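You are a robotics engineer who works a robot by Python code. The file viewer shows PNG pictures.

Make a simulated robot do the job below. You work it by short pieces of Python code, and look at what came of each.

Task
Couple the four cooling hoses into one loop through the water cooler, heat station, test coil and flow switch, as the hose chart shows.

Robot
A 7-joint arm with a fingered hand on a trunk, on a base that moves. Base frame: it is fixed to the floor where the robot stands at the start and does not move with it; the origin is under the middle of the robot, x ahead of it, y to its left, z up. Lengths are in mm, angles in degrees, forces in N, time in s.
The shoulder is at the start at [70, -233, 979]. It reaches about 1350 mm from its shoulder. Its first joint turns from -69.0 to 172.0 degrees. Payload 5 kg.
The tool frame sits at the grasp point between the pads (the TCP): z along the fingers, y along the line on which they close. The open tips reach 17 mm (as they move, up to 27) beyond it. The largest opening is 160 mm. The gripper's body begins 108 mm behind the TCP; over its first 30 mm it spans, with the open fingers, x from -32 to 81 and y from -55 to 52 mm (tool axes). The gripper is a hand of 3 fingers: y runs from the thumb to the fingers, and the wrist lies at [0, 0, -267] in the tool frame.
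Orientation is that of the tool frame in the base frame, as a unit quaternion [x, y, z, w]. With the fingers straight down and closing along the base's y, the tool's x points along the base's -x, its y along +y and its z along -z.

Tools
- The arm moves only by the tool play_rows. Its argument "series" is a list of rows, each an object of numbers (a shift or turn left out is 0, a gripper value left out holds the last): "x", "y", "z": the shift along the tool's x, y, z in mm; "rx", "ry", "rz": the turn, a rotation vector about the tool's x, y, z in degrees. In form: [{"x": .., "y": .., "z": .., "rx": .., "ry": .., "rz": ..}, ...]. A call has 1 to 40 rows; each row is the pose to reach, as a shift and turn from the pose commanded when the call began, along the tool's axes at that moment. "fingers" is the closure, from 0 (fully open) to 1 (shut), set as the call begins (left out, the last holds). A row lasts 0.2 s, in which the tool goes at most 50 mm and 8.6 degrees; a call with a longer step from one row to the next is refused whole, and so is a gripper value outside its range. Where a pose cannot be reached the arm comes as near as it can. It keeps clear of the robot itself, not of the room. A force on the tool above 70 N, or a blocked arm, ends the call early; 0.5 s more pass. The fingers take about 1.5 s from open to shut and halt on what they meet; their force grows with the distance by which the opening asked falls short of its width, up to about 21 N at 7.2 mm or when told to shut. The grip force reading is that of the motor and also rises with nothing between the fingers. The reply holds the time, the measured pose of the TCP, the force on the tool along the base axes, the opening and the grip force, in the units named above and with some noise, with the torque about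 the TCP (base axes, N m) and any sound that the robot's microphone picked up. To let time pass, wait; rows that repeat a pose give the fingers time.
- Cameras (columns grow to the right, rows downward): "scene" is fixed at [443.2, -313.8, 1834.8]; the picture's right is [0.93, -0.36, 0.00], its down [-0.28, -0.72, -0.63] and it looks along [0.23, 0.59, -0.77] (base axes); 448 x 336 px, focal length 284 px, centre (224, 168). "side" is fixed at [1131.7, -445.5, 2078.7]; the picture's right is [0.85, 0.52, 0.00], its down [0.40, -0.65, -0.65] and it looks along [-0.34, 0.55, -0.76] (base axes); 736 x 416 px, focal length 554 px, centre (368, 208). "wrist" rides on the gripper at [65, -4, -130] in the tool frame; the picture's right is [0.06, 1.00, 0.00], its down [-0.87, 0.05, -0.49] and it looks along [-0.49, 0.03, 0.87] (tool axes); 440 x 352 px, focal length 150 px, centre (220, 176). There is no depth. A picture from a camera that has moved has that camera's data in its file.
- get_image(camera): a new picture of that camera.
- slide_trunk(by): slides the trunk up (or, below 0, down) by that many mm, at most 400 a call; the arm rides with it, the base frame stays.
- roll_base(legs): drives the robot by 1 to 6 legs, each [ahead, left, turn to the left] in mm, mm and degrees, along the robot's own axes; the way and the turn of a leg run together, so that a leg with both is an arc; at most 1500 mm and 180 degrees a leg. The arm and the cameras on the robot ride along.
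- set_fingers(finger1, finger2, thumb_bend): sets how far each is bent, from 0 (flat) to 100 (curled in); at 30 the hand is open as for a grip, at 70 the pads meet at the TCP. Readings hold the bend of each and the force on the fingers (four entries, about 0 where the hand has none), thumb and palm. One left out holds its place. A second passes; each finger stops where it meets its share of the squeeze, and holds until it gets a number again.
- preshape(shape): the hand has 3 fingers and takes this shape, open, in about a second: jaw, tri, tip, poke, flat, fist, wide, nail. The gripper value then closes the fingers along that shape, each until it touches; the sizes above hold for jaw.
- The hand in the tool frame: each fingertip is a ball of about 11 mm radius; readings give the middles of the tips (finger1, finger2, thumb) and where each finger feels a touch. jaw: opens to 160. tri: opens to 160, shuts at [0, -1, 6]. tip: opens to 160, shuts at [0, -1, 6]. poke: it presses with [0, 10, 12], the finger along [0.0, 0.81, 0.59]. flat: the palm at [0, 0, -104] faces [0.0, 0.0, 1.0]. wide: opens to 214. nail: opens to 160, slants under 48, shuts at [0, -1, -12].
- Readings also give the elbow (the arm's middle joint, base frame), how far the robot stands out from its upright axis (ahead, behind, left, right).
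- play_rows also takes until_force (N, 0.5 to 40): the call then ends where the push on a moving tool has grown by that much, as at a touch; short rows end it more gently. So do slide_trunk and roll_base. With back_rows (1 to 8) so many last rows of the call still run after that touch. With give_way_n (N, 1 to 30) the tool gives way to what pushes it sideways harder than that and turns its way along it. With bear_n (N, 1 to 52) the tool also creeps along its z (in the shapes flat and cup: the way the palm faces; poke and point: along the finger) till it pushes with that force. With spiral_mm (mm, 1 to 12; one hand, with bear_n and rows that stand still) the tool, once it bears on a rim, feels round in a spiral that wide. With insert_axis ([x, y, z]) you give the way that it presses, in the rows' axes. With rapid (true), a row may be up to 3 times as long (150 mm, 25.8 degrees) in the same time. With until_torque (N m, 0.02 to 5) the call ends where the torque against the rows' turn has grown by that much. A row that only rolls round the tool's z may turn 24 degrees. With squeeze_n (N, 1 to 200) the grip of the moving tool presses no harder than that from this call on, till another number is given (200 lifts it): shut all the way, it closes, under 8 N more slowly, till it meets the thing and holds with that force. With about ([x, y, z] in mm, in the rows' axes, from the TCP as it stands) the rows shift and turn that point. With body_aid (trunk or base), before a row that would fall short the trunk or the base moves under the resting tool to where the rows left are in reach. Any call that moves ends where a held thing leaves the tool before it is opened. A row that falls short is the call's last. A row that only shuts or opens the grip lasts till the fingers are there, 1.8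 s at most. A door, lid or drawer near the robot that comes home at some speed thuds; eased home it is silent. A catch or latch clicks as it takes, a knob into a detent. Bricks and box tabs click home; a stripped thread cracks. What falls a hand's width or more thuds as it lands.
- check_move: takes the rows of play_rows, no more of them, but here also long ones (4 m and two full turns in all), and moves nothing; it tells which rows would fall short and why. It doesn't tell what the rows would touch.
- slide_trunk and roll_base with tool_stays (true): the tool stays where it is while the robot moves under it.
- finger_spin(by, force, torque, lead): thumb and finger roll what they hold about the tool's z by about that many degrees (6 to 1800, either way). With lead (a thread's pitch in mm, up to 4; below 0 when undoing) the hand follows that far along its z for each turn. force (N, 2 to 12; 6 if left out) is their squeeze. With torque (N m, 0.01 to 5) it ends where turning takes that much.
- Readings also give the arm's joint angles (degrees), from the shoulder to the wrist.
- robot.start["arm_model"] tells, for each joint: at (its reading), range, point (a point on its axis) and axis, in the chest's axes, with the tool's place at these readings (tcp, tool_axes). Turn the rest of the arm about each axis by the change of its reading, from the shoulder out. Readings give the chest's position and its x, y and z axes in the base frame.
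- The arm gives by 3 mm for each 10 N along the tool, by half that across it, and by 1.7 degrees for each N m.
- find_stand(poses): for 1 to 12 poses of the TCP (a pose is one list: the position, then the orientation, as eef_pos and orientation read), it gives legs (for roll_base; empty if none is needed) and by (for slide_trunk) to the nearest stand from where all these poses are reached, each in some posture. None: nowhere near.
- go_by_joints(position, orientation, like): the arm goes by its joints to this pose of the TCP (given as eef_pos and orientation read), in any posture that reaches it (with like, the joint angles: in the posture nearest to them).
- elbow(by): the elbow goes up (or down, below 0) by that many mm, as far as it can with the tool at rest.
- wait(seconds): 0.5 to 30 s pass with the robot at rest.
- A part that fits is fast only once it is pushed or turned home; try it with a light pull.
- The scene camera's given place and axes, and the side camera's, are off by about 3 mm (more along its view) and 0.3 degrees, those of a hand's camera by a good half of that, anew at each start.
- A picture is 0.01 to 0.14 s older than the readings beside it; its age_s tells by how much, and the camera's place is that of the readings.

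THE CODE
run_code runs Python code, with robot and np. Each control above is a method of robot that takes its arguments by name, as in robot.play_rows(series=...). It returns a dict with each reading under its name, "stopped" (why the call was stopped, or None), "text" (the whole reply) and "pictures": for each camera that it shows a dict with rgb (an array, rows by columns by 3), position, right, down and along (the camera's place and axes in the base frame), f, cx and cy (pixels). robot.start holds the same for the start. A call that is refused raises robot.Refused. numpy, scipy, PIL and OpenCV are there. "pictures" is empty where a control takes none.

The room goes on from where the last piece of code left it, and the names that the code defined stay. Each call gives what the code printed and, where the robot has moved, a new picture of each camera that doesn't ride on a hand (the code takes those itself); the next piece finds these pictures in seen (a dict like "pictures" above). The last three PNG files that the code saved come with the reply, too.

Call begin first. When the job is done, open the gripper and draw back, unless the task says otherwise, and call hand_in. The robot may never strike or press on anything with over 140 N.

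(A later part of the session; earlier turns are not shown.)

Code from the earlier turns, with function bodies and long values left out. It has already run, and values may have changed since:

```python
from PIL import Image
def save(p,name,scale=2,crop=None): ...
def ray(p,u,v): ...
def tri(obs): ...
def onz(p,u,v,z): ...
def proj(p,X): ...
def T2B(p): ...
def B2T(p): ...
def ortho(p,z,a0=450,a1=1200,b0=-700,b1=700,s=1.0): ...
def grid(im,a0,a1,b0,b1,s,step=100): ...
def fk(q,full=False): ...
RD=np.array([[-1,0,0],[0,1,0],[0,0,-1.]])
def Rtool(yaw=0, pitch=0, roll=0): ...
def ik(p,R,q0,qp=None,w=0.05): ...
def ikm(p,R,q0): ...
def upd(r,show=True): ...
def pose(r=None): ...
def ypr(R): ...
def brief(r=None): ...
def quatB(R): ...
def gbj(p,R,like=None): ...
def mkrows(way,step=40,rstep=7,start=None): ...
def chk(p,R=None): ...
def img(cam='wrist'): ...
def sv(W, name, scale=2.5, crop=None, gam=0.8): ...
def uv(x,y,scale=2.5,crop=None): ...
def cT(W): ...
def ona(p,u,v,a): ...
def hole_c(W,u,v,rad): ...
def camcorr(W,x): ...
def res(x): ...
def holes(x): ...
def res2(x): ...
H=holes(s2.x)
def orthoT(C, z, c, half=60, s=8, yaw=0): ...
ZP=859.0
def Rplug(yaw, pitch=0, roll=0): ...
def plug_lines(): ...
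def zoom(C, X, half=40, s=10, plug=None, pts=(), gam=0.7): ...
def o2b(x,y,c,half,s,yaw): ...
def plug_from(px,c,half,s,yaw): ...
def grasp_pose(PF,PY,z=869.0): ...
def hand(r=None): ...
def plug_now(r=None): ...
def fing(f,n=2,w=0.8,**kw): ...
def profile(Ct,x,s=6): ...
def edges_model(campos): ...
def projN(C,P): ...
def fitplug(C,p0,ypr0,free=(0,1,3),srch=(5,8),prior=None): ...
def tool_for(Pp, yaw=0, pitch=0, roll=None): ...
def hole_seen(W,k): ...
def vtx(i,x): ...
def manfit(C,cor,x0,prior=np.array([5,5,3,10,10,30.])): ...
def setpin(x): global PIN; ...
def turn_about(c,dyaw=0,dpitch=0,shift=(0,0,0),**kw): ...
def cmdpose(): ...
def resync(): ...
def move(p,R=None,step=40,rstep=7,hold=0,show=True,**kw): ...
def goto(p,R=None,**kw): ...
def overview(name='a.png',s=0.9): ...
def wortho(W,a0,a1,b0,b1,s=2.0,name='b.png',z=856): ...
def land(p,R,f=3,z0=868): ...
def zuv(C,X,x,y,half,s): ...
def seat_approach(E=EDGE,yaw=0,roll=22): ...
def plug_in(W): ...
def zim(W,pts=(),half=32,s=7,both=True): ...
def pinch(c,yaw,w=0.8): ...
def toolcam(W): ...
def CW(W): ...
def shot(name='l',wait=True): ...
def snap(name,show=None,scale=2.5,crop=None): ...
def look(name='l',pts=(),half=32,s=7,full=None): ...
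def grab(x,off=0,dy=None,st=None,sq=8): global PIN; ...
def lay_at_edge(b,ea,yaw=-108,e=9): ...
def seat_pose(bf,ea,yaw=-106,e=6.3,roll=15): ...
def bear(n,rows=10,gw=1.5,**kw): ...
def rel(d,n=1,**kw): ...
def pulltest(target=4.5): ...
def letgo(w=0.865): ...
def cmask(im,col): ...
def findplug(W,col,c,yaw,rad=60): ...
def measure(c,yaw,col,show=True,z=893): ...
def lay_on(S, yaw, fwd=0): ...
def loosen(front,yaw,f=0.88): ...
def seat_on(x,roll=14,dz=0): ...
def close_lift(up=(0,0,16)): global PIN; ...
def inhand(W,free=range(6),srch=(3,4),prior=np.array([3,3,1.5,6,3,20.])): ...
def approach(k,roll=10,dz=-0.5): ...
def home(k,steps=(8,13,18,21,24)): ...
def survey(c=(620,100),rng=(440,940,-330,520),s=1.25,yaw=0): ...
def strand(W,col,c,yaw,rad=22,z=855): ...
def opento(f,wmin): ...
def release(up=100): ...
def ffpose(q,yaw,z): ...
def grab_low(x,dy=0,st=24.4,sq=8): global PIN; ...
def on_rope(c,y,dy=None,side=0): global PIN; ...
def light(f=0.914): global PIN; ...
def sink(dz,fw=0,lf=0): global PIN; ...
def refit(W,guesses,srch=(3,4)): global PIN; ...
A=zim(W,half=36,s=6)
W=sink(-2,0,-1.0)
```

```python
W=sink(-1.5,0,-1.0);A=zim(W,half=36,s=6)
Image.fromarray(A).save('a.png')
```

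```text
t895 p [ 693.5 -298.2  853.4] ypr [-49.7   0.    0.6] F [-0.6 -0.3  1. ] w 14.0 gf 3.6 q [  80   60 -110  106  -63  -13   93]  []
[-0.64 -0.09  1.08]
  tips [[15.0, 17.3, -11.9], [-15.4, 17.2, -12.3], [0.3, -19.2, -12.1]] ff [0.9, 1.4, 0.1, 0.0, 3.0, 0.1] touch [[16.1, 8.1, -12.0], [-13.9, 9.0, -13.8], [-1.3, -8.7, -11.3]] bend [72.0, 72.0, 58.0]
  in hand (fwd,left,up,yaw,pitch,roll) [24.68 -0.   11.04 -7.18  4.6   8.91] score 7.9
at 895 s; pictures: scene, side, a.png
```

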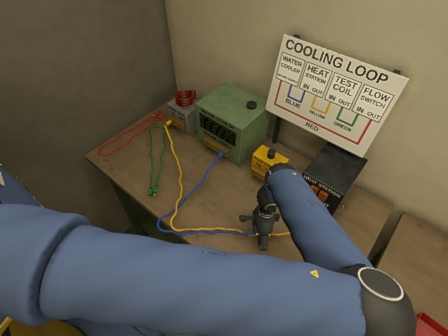

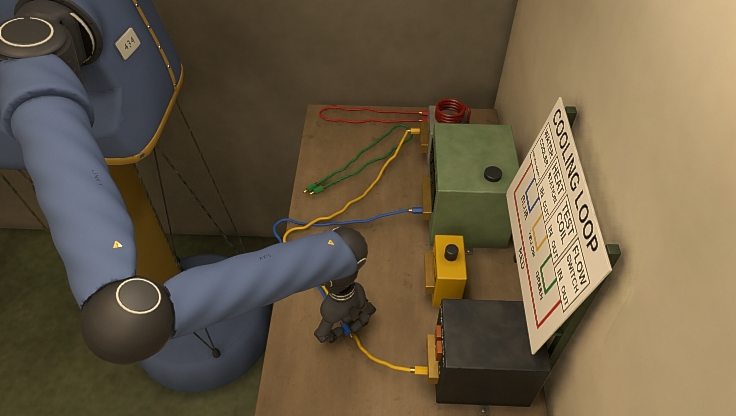

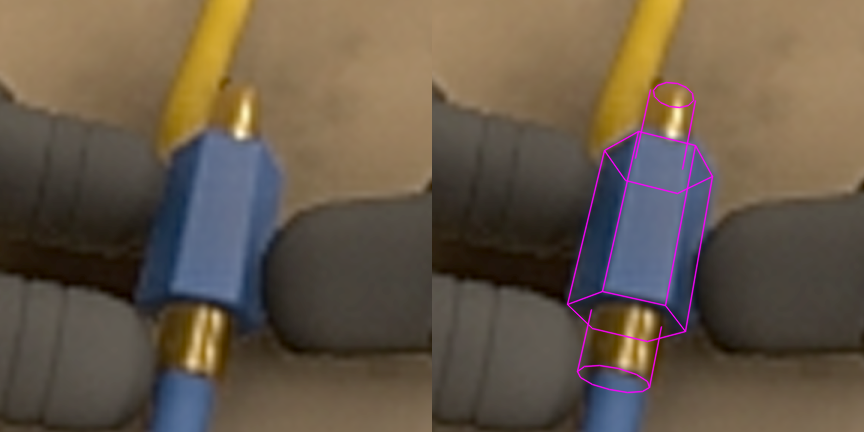

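```python
W=sink(9,0,2.0);A=zim(W,half=44,s=5)
W=sink(-4.5,0,0)
Image.fromarray(np.vstack([A,zim(W,half=44,s=5)])).save('a.png')
```

```text
t897 p [ 694.8 -295.8  862. ] ypr [-49.7   0.    0.6] F [ 0.9 -0.6 -0.9] w 14.2 gf 2.3 q [  80   60 -110  107  -64  -13   94]  []
[-0.08  0.24  0.05]
  tips [[15.0, 17.3, -11.9], [-15.4, 17.2, -12.3], [0.3, -19.2, -12.1]] ff [0.9, 1.5, 0.0, 0.1, 2.5, 0.0] touch [[16.2, 8.4, -11.0], [-14.0, 8.2, -13.6], [-1.0, -8.4, -10.9]] bend [72.0, 72.0, 58.0]
  in hand (fwd,left,up,yaw,pitch,roll) [24.88  0.12 10.96 -7.23  6.3  10.03] score 7.9
t898 p [ 694.4 -296.7  858.6] ypr [-49.7   0.    0.6] F [ 0.7  0.6 -1. ] w 14.2 gf 3.0 q [  80   60 -110  106  -63  -13   94]  []
[ 0.31 -0.23  0.06]
  tips [[15.0, 17.3, -11.9], [-15.4, 17.2, -12.3], [0.3, -19.2, -12.1]] ff [0.9, 1.6, 0.0, 0.0, 2.3, 0.1] touch [[15.7, 8.4, -10.5], [-14.1, 8.9, -14.0], [-1.6, -9.0, -11.8]] bend [72.0, 72.0, 58.0]
  in hand (fwd,left,up,yaw,pitch,roll) [24.79  0.18 11.01 -7.02  6.46  9.73] score 8.0
at 898 s; pictures: scene, side, a.png
```

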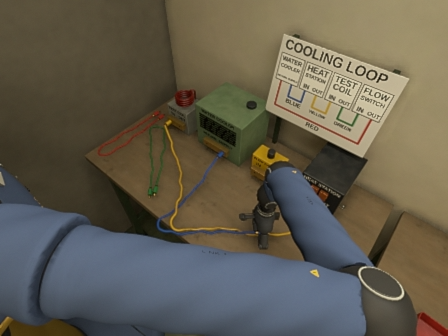

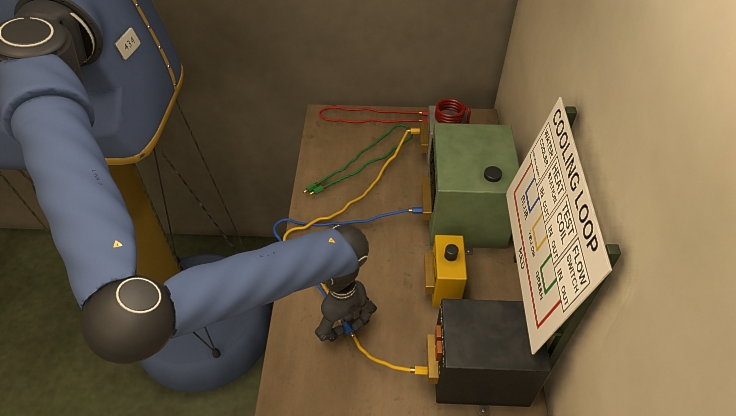

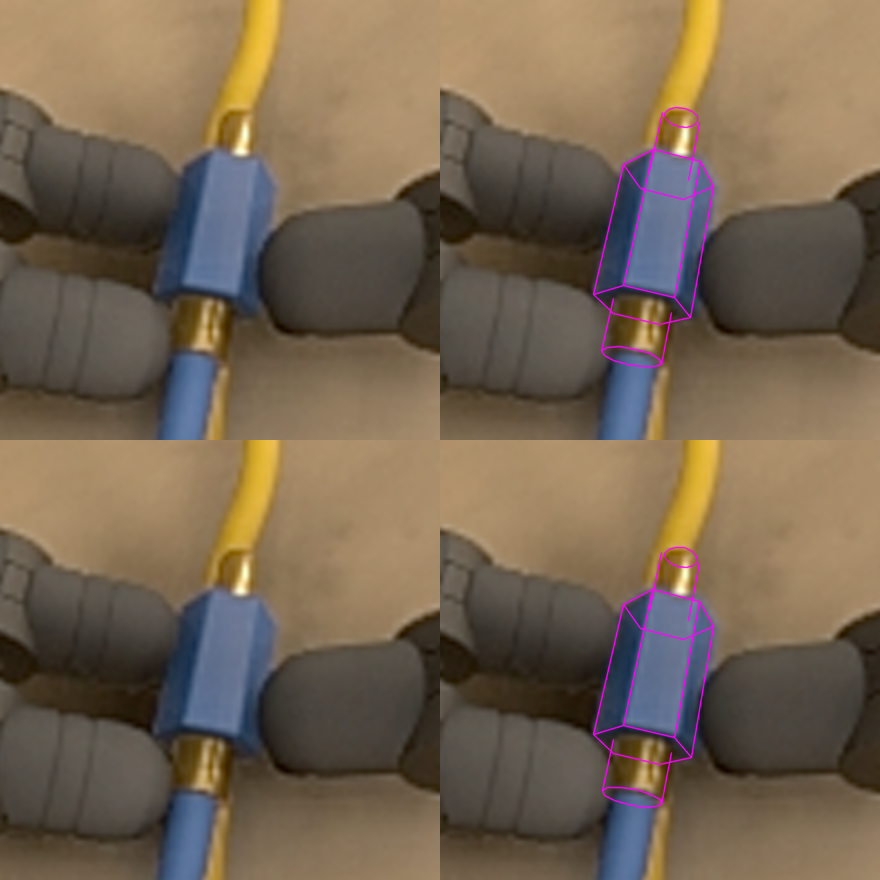

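```python
W=sink(-1.5,0,0)
W=light(0.9125);A=zim(W,half=40,s=5)
W=sink(-1.5,0,-0.5)
Image.fromarray(np.vstack([A,zim(W,half=40,s=5)])).save('a.png')
```

```text
t899 p [ 693.9 -295.2  855.8] ypr [-49.7   0.    0.6] F [1.  0.2 0.3] w 14.2 gf 2.2 q [  80   60 -110  106  -63  -13   94]  []
[ 0.38 -0.3  -0.3 ]
  tips [[15.0, 17.3, -11.9], [-15.4, 17.2, -12.3], [0.3, -19.2, -12.1]] ff [0.9, 1.4, 0.0, 0.1, 2.3, 0.0] touch [[15.9, 7.6, -11.0], [-14.2, 8.6, -14.6], [-1.3, -9.5, -9.7]] bend [72.0, 72.0, 58.0]
  in hand (fwd,left,up,yaw,pitch,roll) [24.98  0.2  10.75 -6.71  5.39  9.55] score 7.9
t900 p [ 693.9 -295.1  855.9] ypr [-49.7   0.    0.6] F [ 0.4 -0.6  0.3] w 14.2 gf 3.5 q [  80   60 -110  106  -63  -13   94]  []
  tips [[15.0, 17.3, -11.9], [-15.4, 17.2, -12.3], [0.3, -19.2, -12.1]] ff [0.9, 1.4, 0.0, 0.0, 2.3, 0.0] touch [[15.5, 8.1, -11.2], [-14.0, 8.7, -14.0], [-0.1, -9.3, -10.8]] bend [72.0, 72.0, 58.0]
  in hand (fwd,left,up,yaw,pitch,roll) [25.14  0.24 10.48 -6.71  5.46  9.71] score 7.8
t902 p [ 694.6 -297.2  854.5] ypr [-49.7   0.    0.6] F [-0.5  0.2  0. ] w 14.2 gf 3.1 q [  79   60 -110  106  -63  -13   93]  []
[-0.1   0.04  0.08]
  tips [[15.0, 17.3, -11.9], [-15.4, 17.2, -12.3], [0.3, -19.2, -12.1]] ff [0.8, 1.5, 0.1, 0.1, 2.3, 0.1] touch [[16.2, 8.1, -12.0], [-14.3, 9.6, -13.7], [-1.2, -9.9, -11.6]] bend [72.0, 72.0, 58.0]
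  in hand (fwd,left,up,yaw,pitch,roll) [25.22  0.25 10.28 -6.68  5.35  9.94] score 7.8
at 902 s; pictures: scene, side, a.png
```

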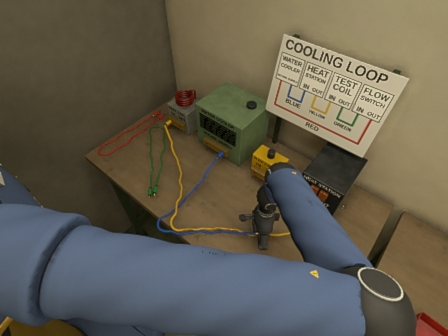

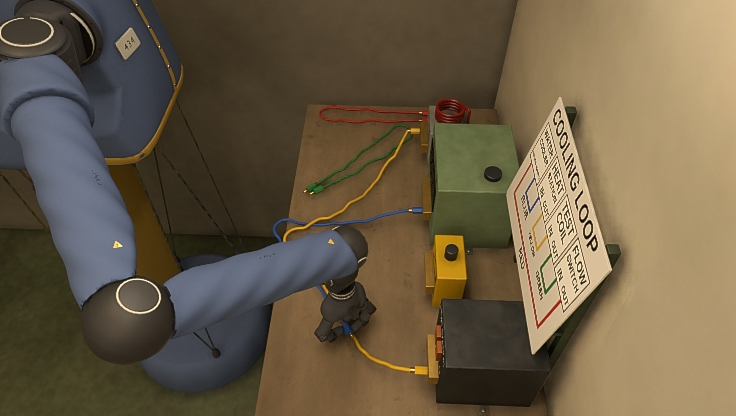

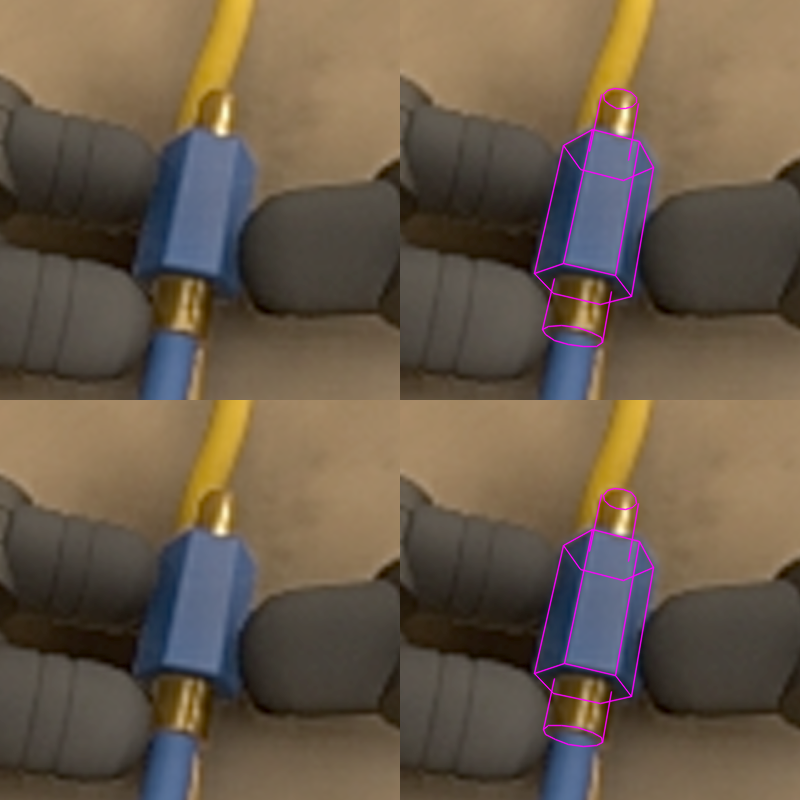

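```python
r=rel([0,0,5],2)
ims=[]
for sq in (10,200):
    r=upd(robot.play_rows(series=[{}]*6,fingers=1.0,squeeze_n=sq));upd(robot.wait(seconds=1.0),False)
    W=shot();hand();refit(W,[(24,0,12.4,-2,3,20)],srch=(2.5,8));ims.append(zim(W,half=36,s=6))
Image.fromarray(np.vstack(ims)).save('a.png')
```

```text
t905 p [ 694.2 -295.9  859.3] ypr [-49.7   0.    0.6] F [-0.3 -0.1 -0.1] w 13.0 gf 9.9 q [  80   60 -109  107  -63  -13   94]  []
  tips [[14.8, 15.4, -12.4], [-15.0, 17.1, -12.6], [-0.3, -18.1, -13.8]] ff [2.7, 3.6, 0.0, 0.0, 6.7, 0.1] touch [[15.8, 8.6, -11.4], [-13.6, 9.4, -15.2], [-1.1, -9.3, -11.2]] bend [72.0, 72.0, 58.0]
  in hand (fwd,left,up,yaw,pitch,roll) [24.28  0.15 11.88 -6.3   4.32 11.87] score 7.9
t907 p [ 694.2 -295.9  859.3] ypr [-49.7   0.    0.6] F [-0.5 -0.3  0. ] w 10.4 gf 21.0 q [  80   60 -109  107  -63  -13   94]  []
  tips [[15.1, 15.1, -12.2], [-15.5, 16.2, -12.9], [-0.4, -16.9, -13.0]] ff [7.2, 9.1, 0.0, 0.0, 17.1, 0.0] touch [[16.2, 6.4, -11.8], [-14.1, 8.1, -14.8], [-0.9, -8.9, -11.2]] bend [73.0, 73.0, 58.0]
  in hand (fwd,left,up,yaw,pitch,roll) [24.7  -0.03 11.62 -5.4   4.65 15.33] score 8.0
at 909 s; pictures: scene, side, a.png
```

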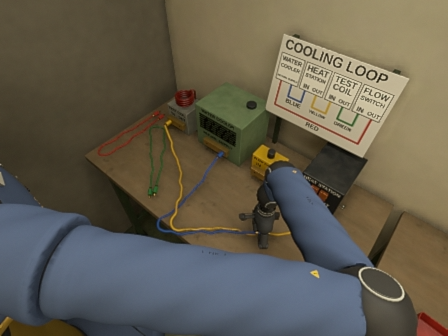

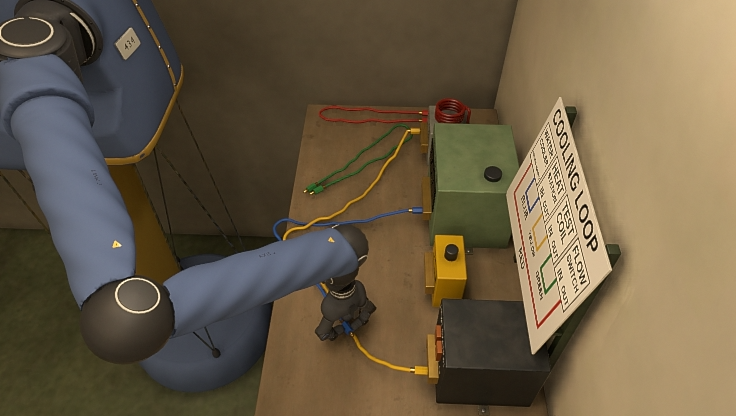

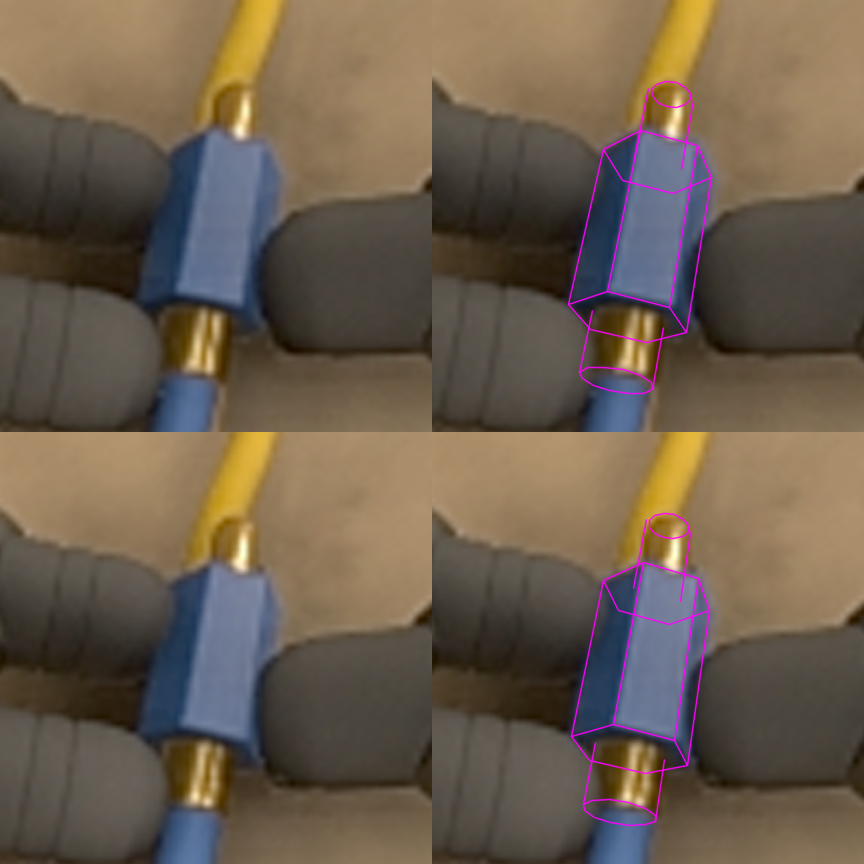

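```python
ims=[]
for t in (3,5):
    upd(robot.wait(seconds=t))
    W=shot(wait=False);hand();refit(W,[(24,0,12.4,-4,3,22)],srch=(1.25,4));ims.append(zim(W,half=36,s=6))
Image.fromarray(np.vstack(ims)).save('a.png')
```

```text
t912 p [ 694.2 -295.9  859.3] ypr [-49.7   0.    0.6] F [0.3 0.5 0.8] w 10.4 gf 21.0 q [  80   60 -109  107  -63  -13   94]  []
  tips [[15.1, 15.1, -12.2], [-15.5, 16.2, -12.9], [-0.4, -16.9, -13.0]] ff [7.2, 9.0, 0.0, 0.1, 17.1, 0.0] touch [[15.8, 7.0, -12.3], [-13.9, 7.7, -15.2], [-1.3, -9.7, -11.4]] bend [73.0, 73.0, 58.0]
  in hand (fwd,left,up,yaw,pitch,roll) [25.71  1.57  9.81 -3.05  4.1  24.19] score 7.6
t917 p [ 694.2 -295.9  859.3] ypr [-49.7   0.    0.6] F [ 0.2  0.8 -1. ] w 10.4 gf 21.0 q [  80   60 -109  107  -63  -13   94]  []
  tips [[15.1, 15.1, -12.2], [-15.5, 16.2, -12.9], [-0.4, -16.9, -13.0]] ff [7.3, 9.1, 0.0, 0.0, 16.9, 0.1] touch [[16.1, 6.8, -12.1], [-14.4, 7.9, -16.0], [-1.0, -8.9, -10.4]] bend [73.0, 73.0, 58.0]
  in hand (fwd,left,up,yaw,pitch,roll) [25.53  1.59 10.   -3.02  3.9  24.3 ] score 7.7
at 917 s; pictures: scene, side, a.png
```

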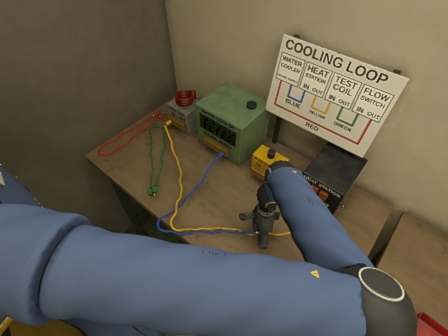

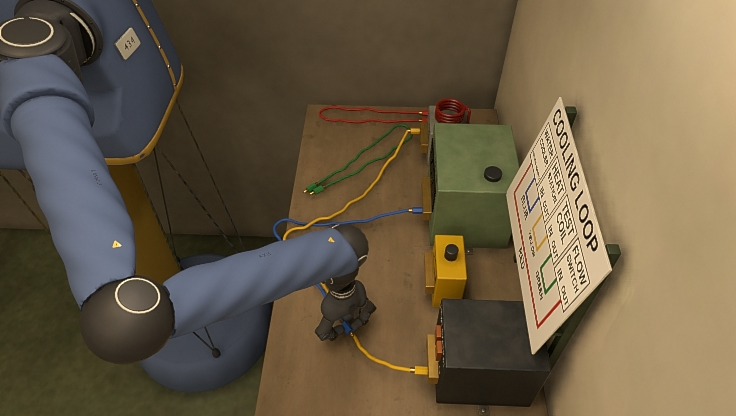

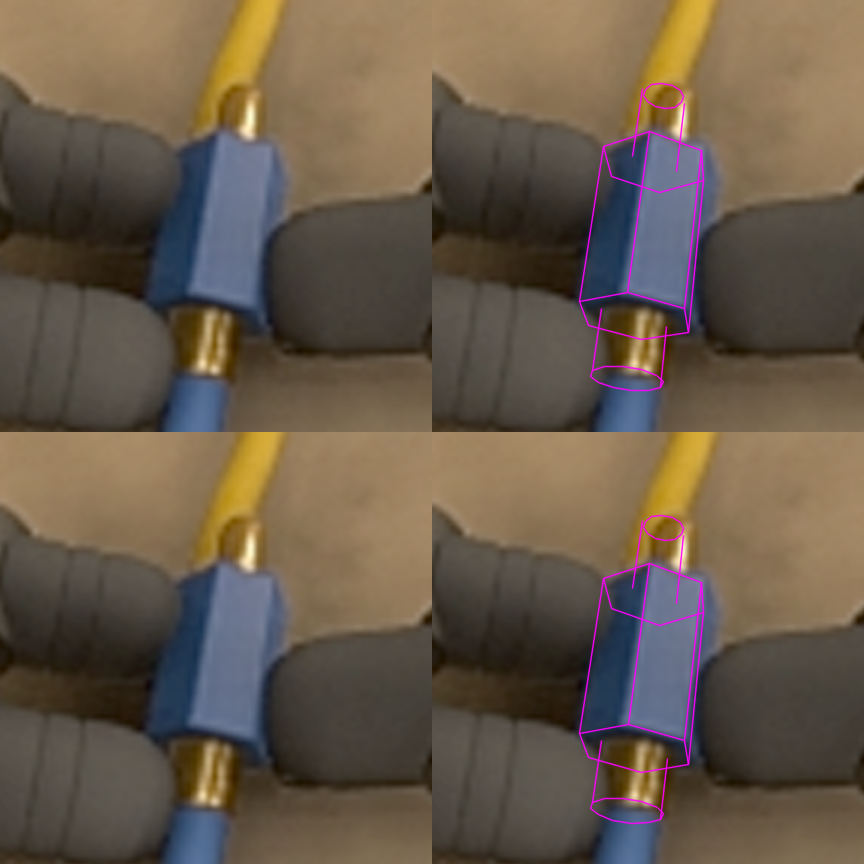

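```python
PIN=(RD@np.array([23.9,0.0,13.0]),RD@Rplug(-5.4,3,15))
resync();p,R=pose()
move([700,-298,893],R,step=8)
for rl in (-10,-17,-22):
    tp,tR=tool_for(H['HIN'],0,0,rl)
    rows=mkrows([(tp,tR)],step=60,rstep=10)
    o=robot.check_move(series=rows);print(rl,tp,ypr(tR),o['text'][:600])
```

```text
t918 p [ 699.7 -297.2  894. ] ypr [-50.2  -0.1   0.3] F [0.  0.9 0.3] w 10.4 gf 21.1 q [  84   60 -110  108  -66  -11   96]  []
-10 [ 862.67 -362.62  899.88] [ 5.47 -3.94 -9.67] every row is in reach
fingertips at the last pose, as now bent (base frame): [[910.0, 107.0, 910.0], [934.0, 124.0, 909.0], [940.0, 89.0, 915.0]]
-17 [ 862.67 -363.95  900.48] [  5.63  -4.63 -16.64] every row is in reach
fingertips at the last pose, as now bent (base frame): [[910.0, 106.0, 908.0], [934.0, 124.0, 907.0], [940.0, 90.0, 917.0]]
-22 [ 862.67 -364.85  901.01] [  5.8   -5.16 -21.62] every row is in reach
fingertips at the last pose, as now bent (base frame): [[910.0, 106.0, 907.0], [935.0, 124.0, 905.0], [940.0, 90.0, 919.0]]
at 918 s; pictures: scene, side
```

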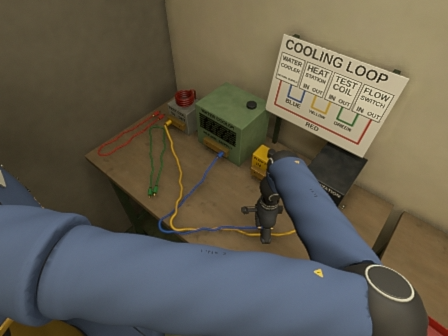

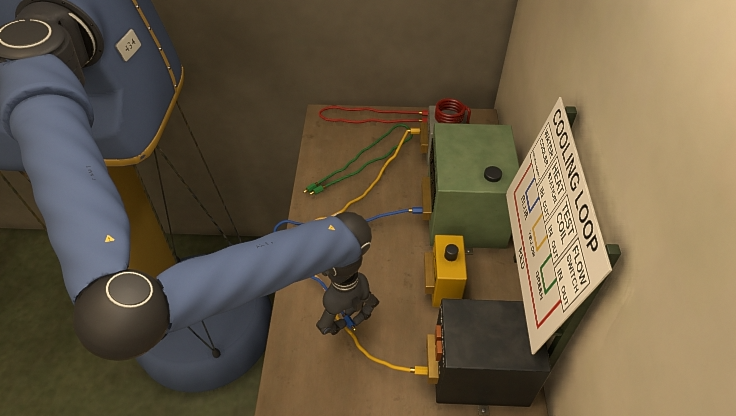

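```python
PIN=(RD@np.array([23.9,0.0,13.0]),RD@Rplug(-5.4,1.5,15))
move([740,-325,905],Rtool(-15,0,-5),step=10,rstep=4,show=False)
tp,tR=tool_for(H['HIN']+[-60,0,0],0,0,-17);r=goto(tp,tR,step=10,rstep=4,until_force=6);hand()
W=shot();sv(W,'b.png',2.2);inhand(W);hole_seen(W,'HIN')
```

```text
t925 p [ 803.2 -366.5  899.6] ypr [  5.7  -2.9 -16.8] F [ 0.1  0.3 -0.5] w 10.2 gf 20.9 q [  89   48 -117   92  -74  -14   40]  []
  tips [[15.1, 15.1, -12.2], [-14.6, 15.7, -13.4], [-0.4, -16.9, -13.0]] ff [8.3, 8.9, 0.0, 0.0, 16.8, 0.0] touch [[16.0, 7.0, -11.3], [-13.4, 8.1, -15.6], [-0.9, -8.9, -11.0]] bend [73.0, 73.0, 58.0]
  in hand (fwd,left,up,yaw,pitch,roll) [23.36 -0.44 13.33 -4.86  4.61 14.8 ] score 7.7
  hole seen [ 887.11 -357.85  910.24] off [ 0.    0.52 -0.81]
at 925 s; pictures: scene, side, b.png
```

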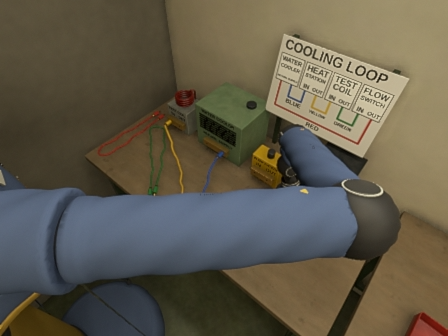

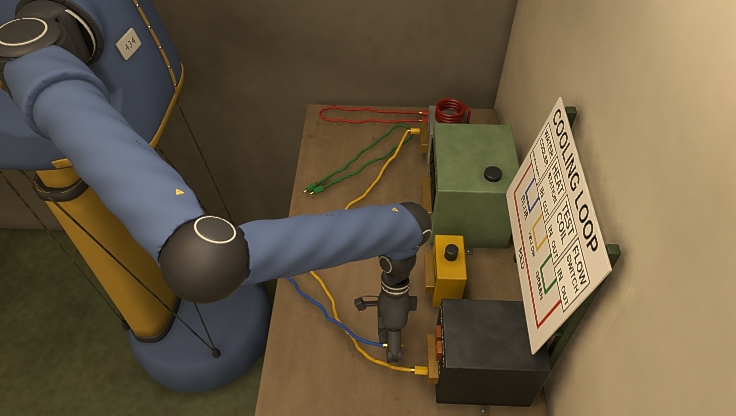

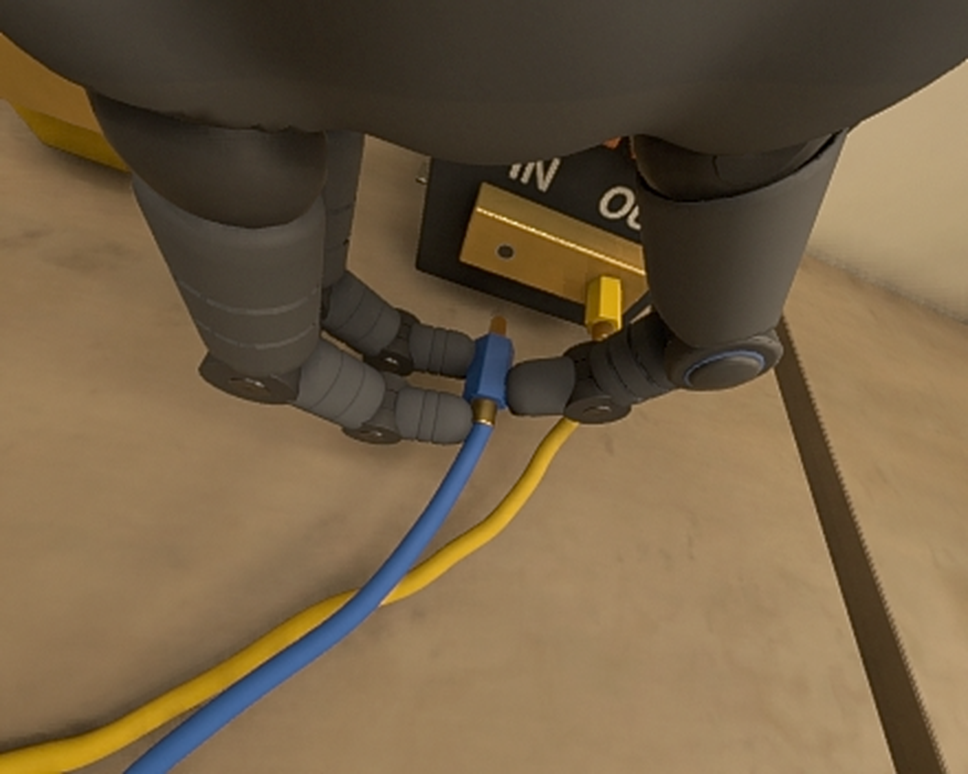

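```python
PIN=(RD@np.array([23.6,-0.3,13.2]),RD@Rplug(-5.1,2.0,15))
r=approach('HIN',roll=-17,dz=-0.3)
```

```text
t928 p [ 816.6 -364.6  899. ] ypr [  5.2  -3.6 -16.3] F [-0.4  1.   0.2] w 10.2 gf 20.8 q [  88   46 -117   89  -74  -12   39]  []
  tips [[15.1, 15.1, -12.2], [-14.6, 15.7, -13.4], [-0.4, -16.9, -13.0]] ff [8.1, 8.9, 0.1, 0.0, 16.8, 0.0] touch [[15.1, 6.8, -11.5], [-14.2, 6.9, -14.6], [-0.6, -8.1, -10.8]] bend [73.0, 73.0, 58.0]
  in hand (fwd,left,up,yaw,pitch,roll) [23.34 -0.4  13.48 -4.77  4.7  14.94] score 7.5
  hole seen [ 887.11 -358.34  910.01] off [ 0.    0.03 -1.04]
t930 p [ 839.3 -362.9  899.7] ypr [  5.6  -3.4 -16.7] F [-0.3  0.6 -0.1] w 10.2 gf 20.8 q [  88   44 -117   86  -74  -11   37]  []
  hole seen [ 887.11 -358.81  911.32] off [ 0.   -0.44  0.27]
t931 p [ 845.1 -362.3  898.9] ypr [  5.6  -3.3 -16.7] F [-0.6  1.  -1. ] w 10.2 gf 20.7 q [  88   44 -117   84  -74  -11   36]  []
t934 p [ 853.8 -363.6  899. ] ypr [  5.6  -3.4 -16.7] F [-2.2  1.  -2.2] w 9.8 gf 21.3 q [  88   43 -116   83  -74  -11   36]  []
  tips [[15.1, 15.1, -12.2], [-15.0, 16.3, -12.3], [-0.4, -16.9, -13.0]] ff [8.1, 8.6, 0.0, 0.0, 15.3, 0.0] touch [[15.6, 6.3, -11.0], [-14.2, 8.5, -14.3], [-0.7, -8.3, -11.2]] bend [73.0, 73.0, 59.0]
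  tip [ 891.69 -358.09  910.4 ] mean [-0.62  0.53 -0.67] []
at 934 s; pictures: scene, side, a.png
```

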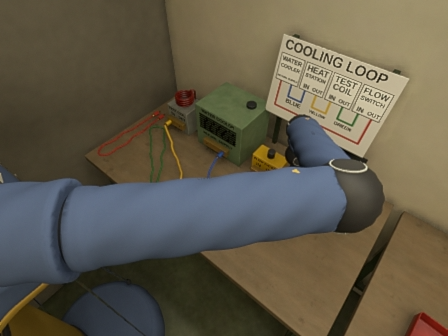

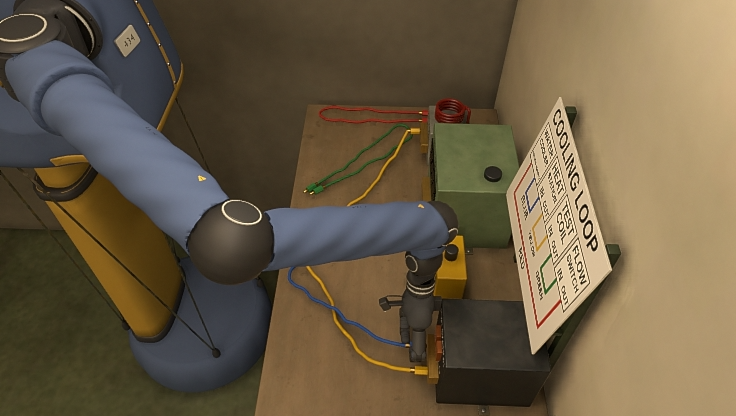

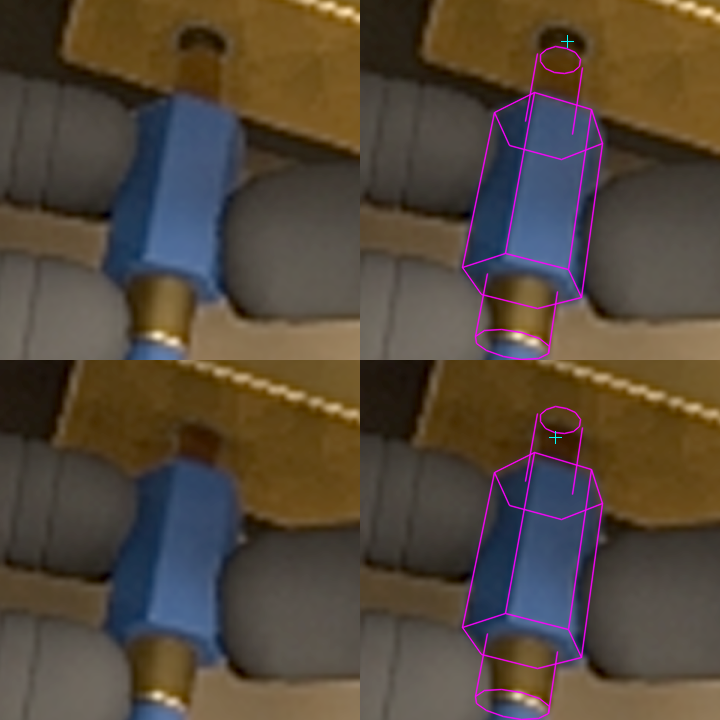

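```python
for n in (8,13):
    r=bear(n,rows=8)
    if 'heard' in r or r['stopped'] or r['gripper_force']<15: break
W=shot();brief();inhand(W);Image.fromarray(zim(W,[H['HIN']],30,6)).save('a.png')
```

```text
t936 p [ 855.6 -363.4  898.7] ypr [  5.6  -3.3 -16.7] F [-3.7  0.9 -2.4] w 9.7 gf 21.8 q [  87   43 -116   82  -74  -11   35]  []
  tips [[15.1, 15.1, -12.2], [-15.0, 16.3, -12.3], [-0.4, -16.9, -13.0]] ff [7.9, 9.3, 0.0, 0.0, 15.8, 0.1] touch [[15.7, 6.9, -10.6], [-13.5, 7.7, -14.3], [-1.1, -7.8, -11.0]] bend [73.0, 73.0, 59.0]
  tip [ 893.51 -357.84  910.17] mean [-4.54  0.5  -1.42] []
t938 p [ 860.7 -364.3  898. ] ypr [  5.8  -3.4 -16.8] F [-12.6   0.4  -1.2] w 9.7 gf 21.0 q [  87   43 -116   82  -74  -10   35]  []
  tips [[15.1, 15.1, -12.2], [-15.0, 16.3, -12.3], [-0.4, -16.9, -13.0]] ff [7.9, 9.2, 0.0, 0.0, 15.9, 0.0] touch [[16.3, 7.2, -11.0], [-13.6, 7.6, -14.0], [-1.1, -8.1, -11.2]] bend [73.0, 73.0, 59.0]
  tip [ 898.56 -358.63  909.42] mean [-9.68  0.45 -1.03] []
t938 p [ 860.7 -364.3  898. ] ypr [  5.8  -3.4 -16.8] F [-12.5  -0.1  -0.6] w 9.7 gf 21.2 q [  87   43 -116   82  -74  -10   35]  []
  in hand (fwd,left,up,yaw,pitch,roll) [23.15 -0.92 12.01 -5.45  4.27 13.68] score 6.8
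at 939 s; pictures: scene, side, a.png
```

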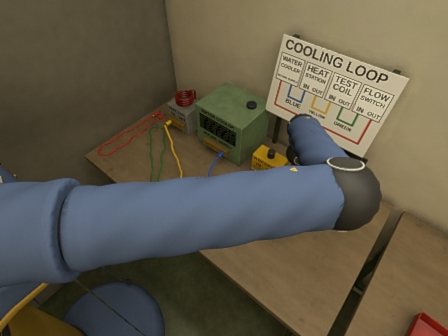

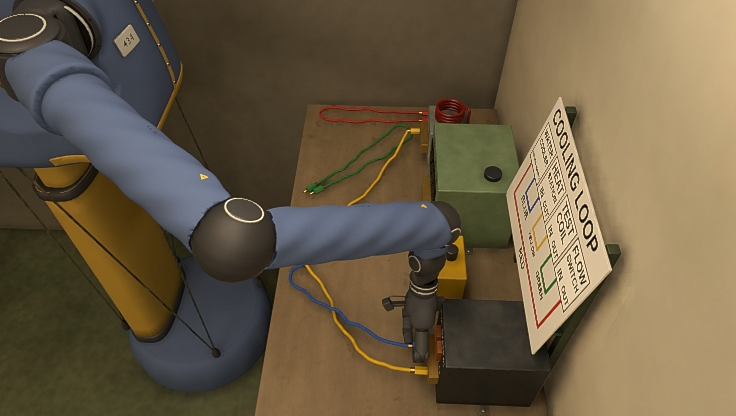

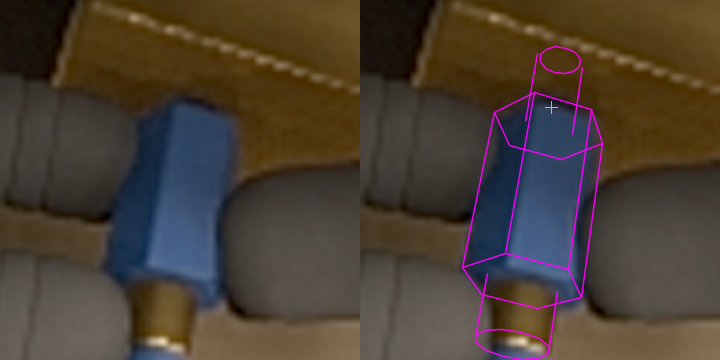

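```python
r=rel([0,0,-0.5],1)
ok=home('HIN',steps=(17,20,23));print(ok)
```

```text
t941 p [ 862.8 -363.1  898.5] ypr [  5.8  -3.4 -16.8] F [-15.6   0.3  -0.3] w 9.7 gf 20.6 q [  87   43 -116   81  -74  -10   35]  []
  tips [[15.1, 15.1, -12.2], [-15.0, 16.3, -12.3], [-0.4, -16.9, -13.0]] ff [8.2, 11.5, 0.0, 0.1, 16.6, 0.1] touch [[16.6, 7.2, -10.4], [-16.7, 8.7, -12.6], [-0.9, -8.4, -10.8]] bend [73.0, 73.0, 59.0]
  tip [ 900.72 -357.42  909.92] mean [-15.02   0.21  -0.97] []
t943 p [ 863.8 -364.   898.7] ypr [  5.7  -3.5 -16.8] F [-19.7  -1.   -0.3] w 9.7 gf 21.1 q [  87   42 -116   81  -74  -10   34]  [('heard', 'snap')]
  tips [[15.1, 15.1, -12.2], [-15.0, 14.5, -12.7], [-0.4, -16.9, -13.0]] ff [8.4, 17.1, 0.1, 0.0, 16.8, 0.1] touch [[16.4, 7.4, -11.3], [-19.3, 11.8, -12.5], [-1.1, -7.7, -10.3]] bend [73.0, 73.0, 59.0]
  tip [ 901.74 -358.4   910.06] mean [-18.36  -0.02  -0.2 ] ['heard: snap']
t943 p [ 863.8 -364.   898.7] ypr [  5.7  -3.5 -16.8] F [-20.5  -0.9   0.3] w 9.7 gf 20.8 q [  87   42 -116   81  -74  -10   34]  []
True
at 943 s; pictures: scene, side, a.png
```

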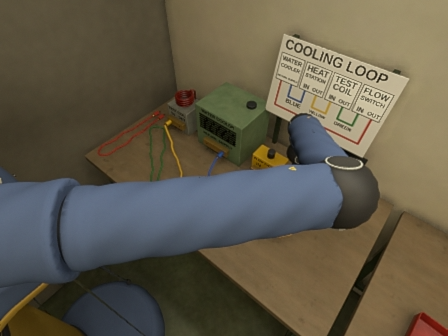

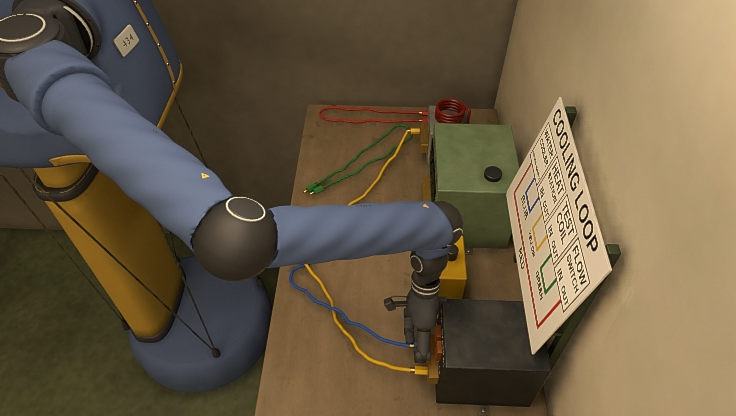

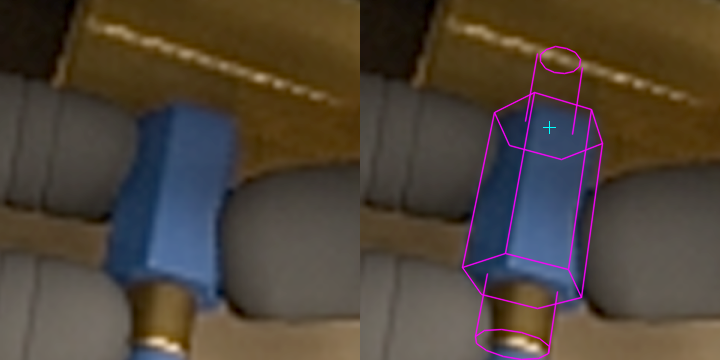

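```python
ok=pulltest();print(ok);hand()
W=shot();Image.fromarray(zim(W,[H['HIN']],30,6)).save('a.png')
```

```text
pull [-12.09  -1.89  -1.07] a 863.6 
  pull [-1.47 -1.33 -2.58] a 863.4 
  pull [ 0.22 -1.88 -2.54] a 863.3 
  pull [ 4.43 -2.1  -2.96] a 863.0 
  pull [ 4.77 -3.18 -2.01] a 863.1 
True
  tips [[15.1, 15.1, -12.2], [-15.0, 14.5, -12.7], [-0.4, -16.9, -13.0]] ff [8.5, 11.7, 0.0, 0.1, 18.8, 0.1] touch [[15.9, 6.6, -11.4], [-17.2, 8.6, -13.1], [-1.3, -7.4, -10.9]] bend [73.0, 73.0, 59.0]
at 951 s; pictures: scene, side, a.png
```

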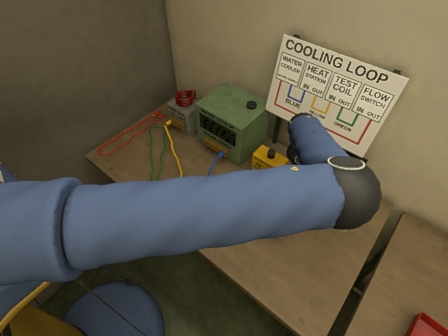

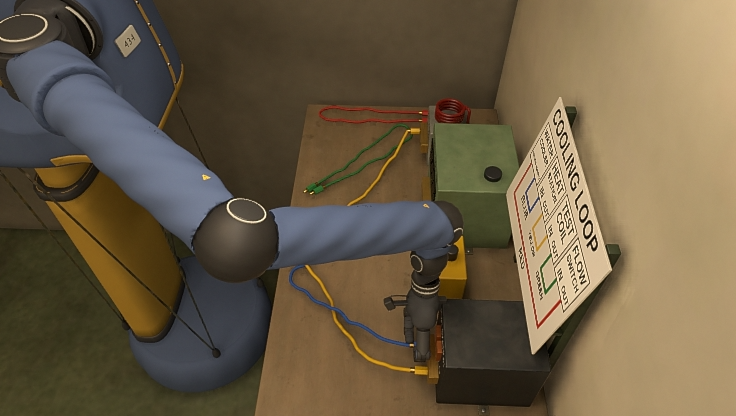

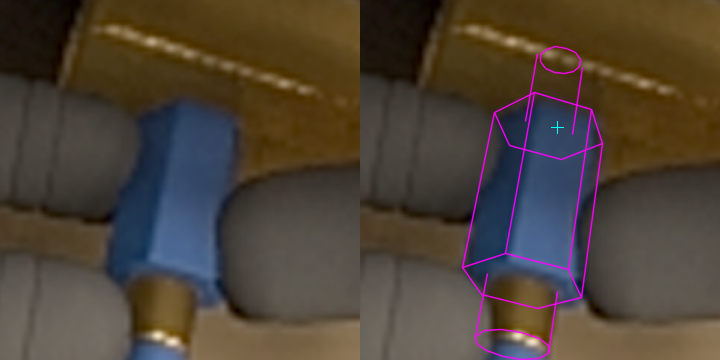

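```python
letgo(0.87)
move([760,-330,1000],Rtool(0,0,0),step=25)
W=survey((640,230),(440,960,-100,620),1.5);overview()
```

```text
tips [[15.0, 20.4, -12.2], [-15.2, 20.6, -12.0], [-0.7, -21.5, -13.4]] ff [0.1, 0.0, 0.0, 0.1, 0.0, 0.0] touch None bend [70.0, 70.0, 56.0]
t956 p [ 853.9 -355.   922.2] ypr [  5.5  -3.5 -16.7] F [ 0.2  1.5 -0.6] w 21.2 gf 0.1 q [  89   44 -115   85  -76  -10   37]  []
t957 p [ 815.  -355.4  936.8] ypr [  5.5  -3.4 -16.7] F [ 0.7 -1.3  0.8] w 21.2 gf 0.0 q [  90   47 -115   92  -78  -12   40]  []
t958 p [ 760.5 -327.2  999. ] ypr [-0.   0.1 -0.1] F [ 0.4 -0.  -0.3] w 21.2 gf 0.0 q [  91   60 -107  104  -74   -4   43]  []
at 969 s; pictures: scene, side, b.png, a.png
```

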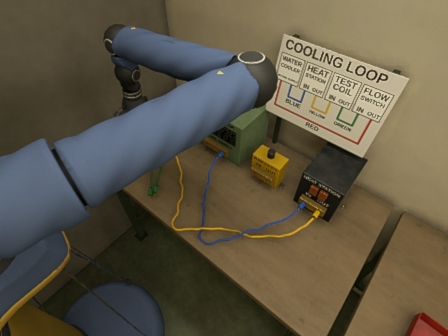

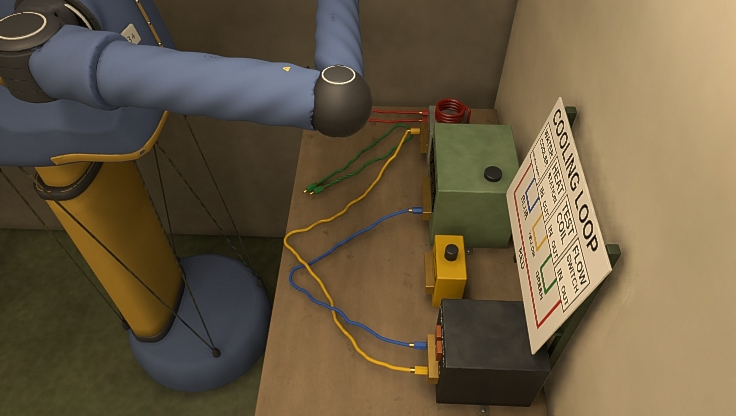

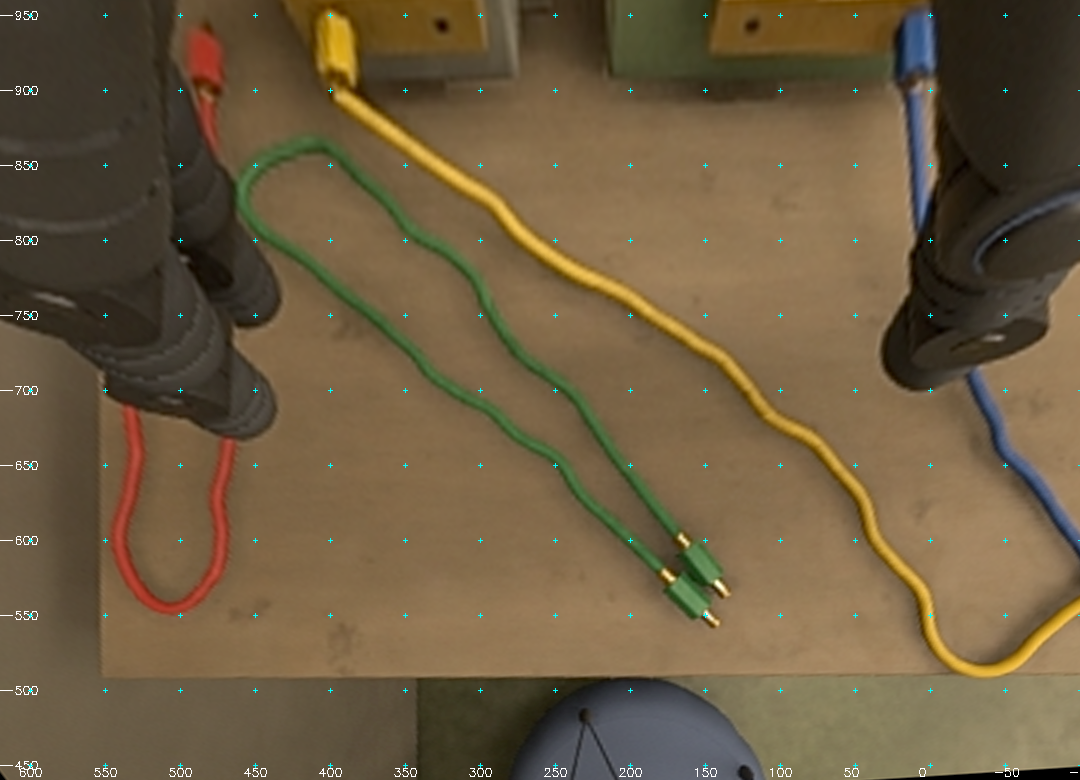

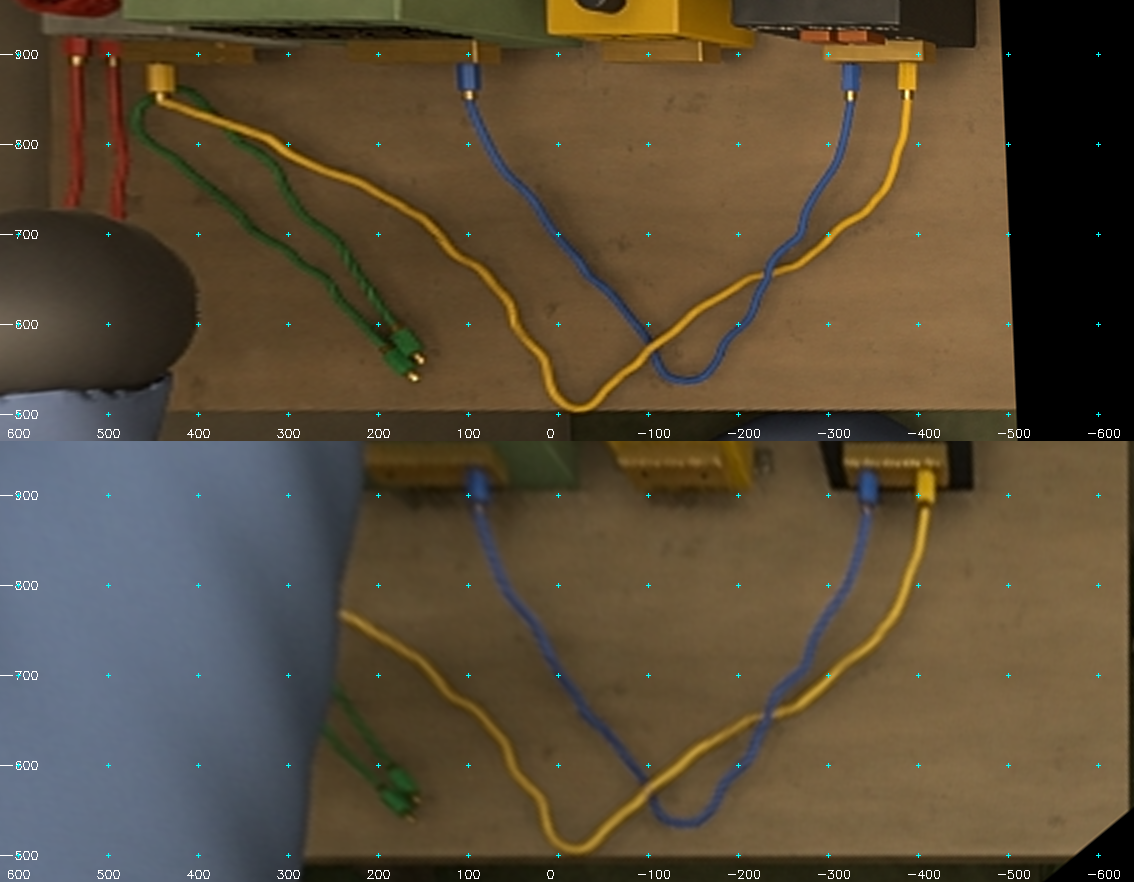

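```python
am=robot.start['arm_model'];print([ (j['range']) for j in am['joints']] if isinstance(am,dict) and 'joints' in am else am)
brief()
goto([610,170,930],Rtool(38,0),step=30)
fing(0.0,w=0.6);hand()
W=shot();wortho(W,490,760,20,320,3.3)
g2,sc=fitplug(CW(W),np.array([574.6,144,ZP]),[-147,0,0],srch=(5,8));print(g2,sc)
g1,sc=fitplug(CW(W),np.array([552,152,ZP]),[-136,0,0],srch=(5,8));print(g1,sc)
```

```text
{'at': [169.54, -14.84, -109.9, 70.46, 66.68, 95.29, -132.7], 'range': [[-66.0, 170.0], [-23.0, 147.0], [-147.0, 147.0], [2.0, 144.0], [-84.0, 84.0], [-115.0, 115.0], [-172.0, 172.0]], 'point': [[68.2, -145.5, 0.6], [68.2, -233.4, 0.6], [97.5, -190.3, 160.8], [176.9, -55.4, 523.4], [320.6, 341.9, 576.8], [251.6, 405.5, 585.4], [251.7, 405.5, 530.4]], 'axis': [[0.0, -1.0, -0.0002], [0.9837, 0.0, -0.1799], [0.1739, 0.2559, 0.9509], [-0.9406, 0.3291, 0.0834], [0.0663, -0.0628, 0.9958], [-0.6781, -0.735, -0.0012], [0.0014, 0.0003, -1.0]], 'slides': [False, False, False, False, False, False, False], 'tcp': [252.0, 405.6, 318.6], 'tool_axes': [[-1.0, -0.0001, -0.0014], [-0.0001, 1.0, 0.0003], [0.0014, 0.0003, -1.0]]}
t969 p [ 638.1  230.9 1076.7] ypr [-0.2 -3.   0.2] F [-0.5 -0.1 -0.3] w 30.7 gf 0.0 q [ 89  12 -95 112 -85   0 100]  []
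t973 p [610.6 169.2 930.3] ypr [38.   0.2 -0.1] F [ 0.5  0.2 -1.4] w 30.7 gf 0.0 q [  88   13 -117  115  -66  -13   60]  []
  tips [[14.8, 89.9, 5.5], [-14.7, 90.1, 6.1], [0.2, -91.5, 5.1]] ff [0.1, 0.1, 0.0, 0.0, 0.1, 0.0] touch None bend [30.0, 30.0, 30.0]
[ 572.01  148.51  859.   -142.8     0.      0.  ] 6.2552905698056
[ 551.52  155.7   859.   -135.1     0.      0.  ] 8.898093392772843
at 976 s; pictures: scene, side, b.png
```

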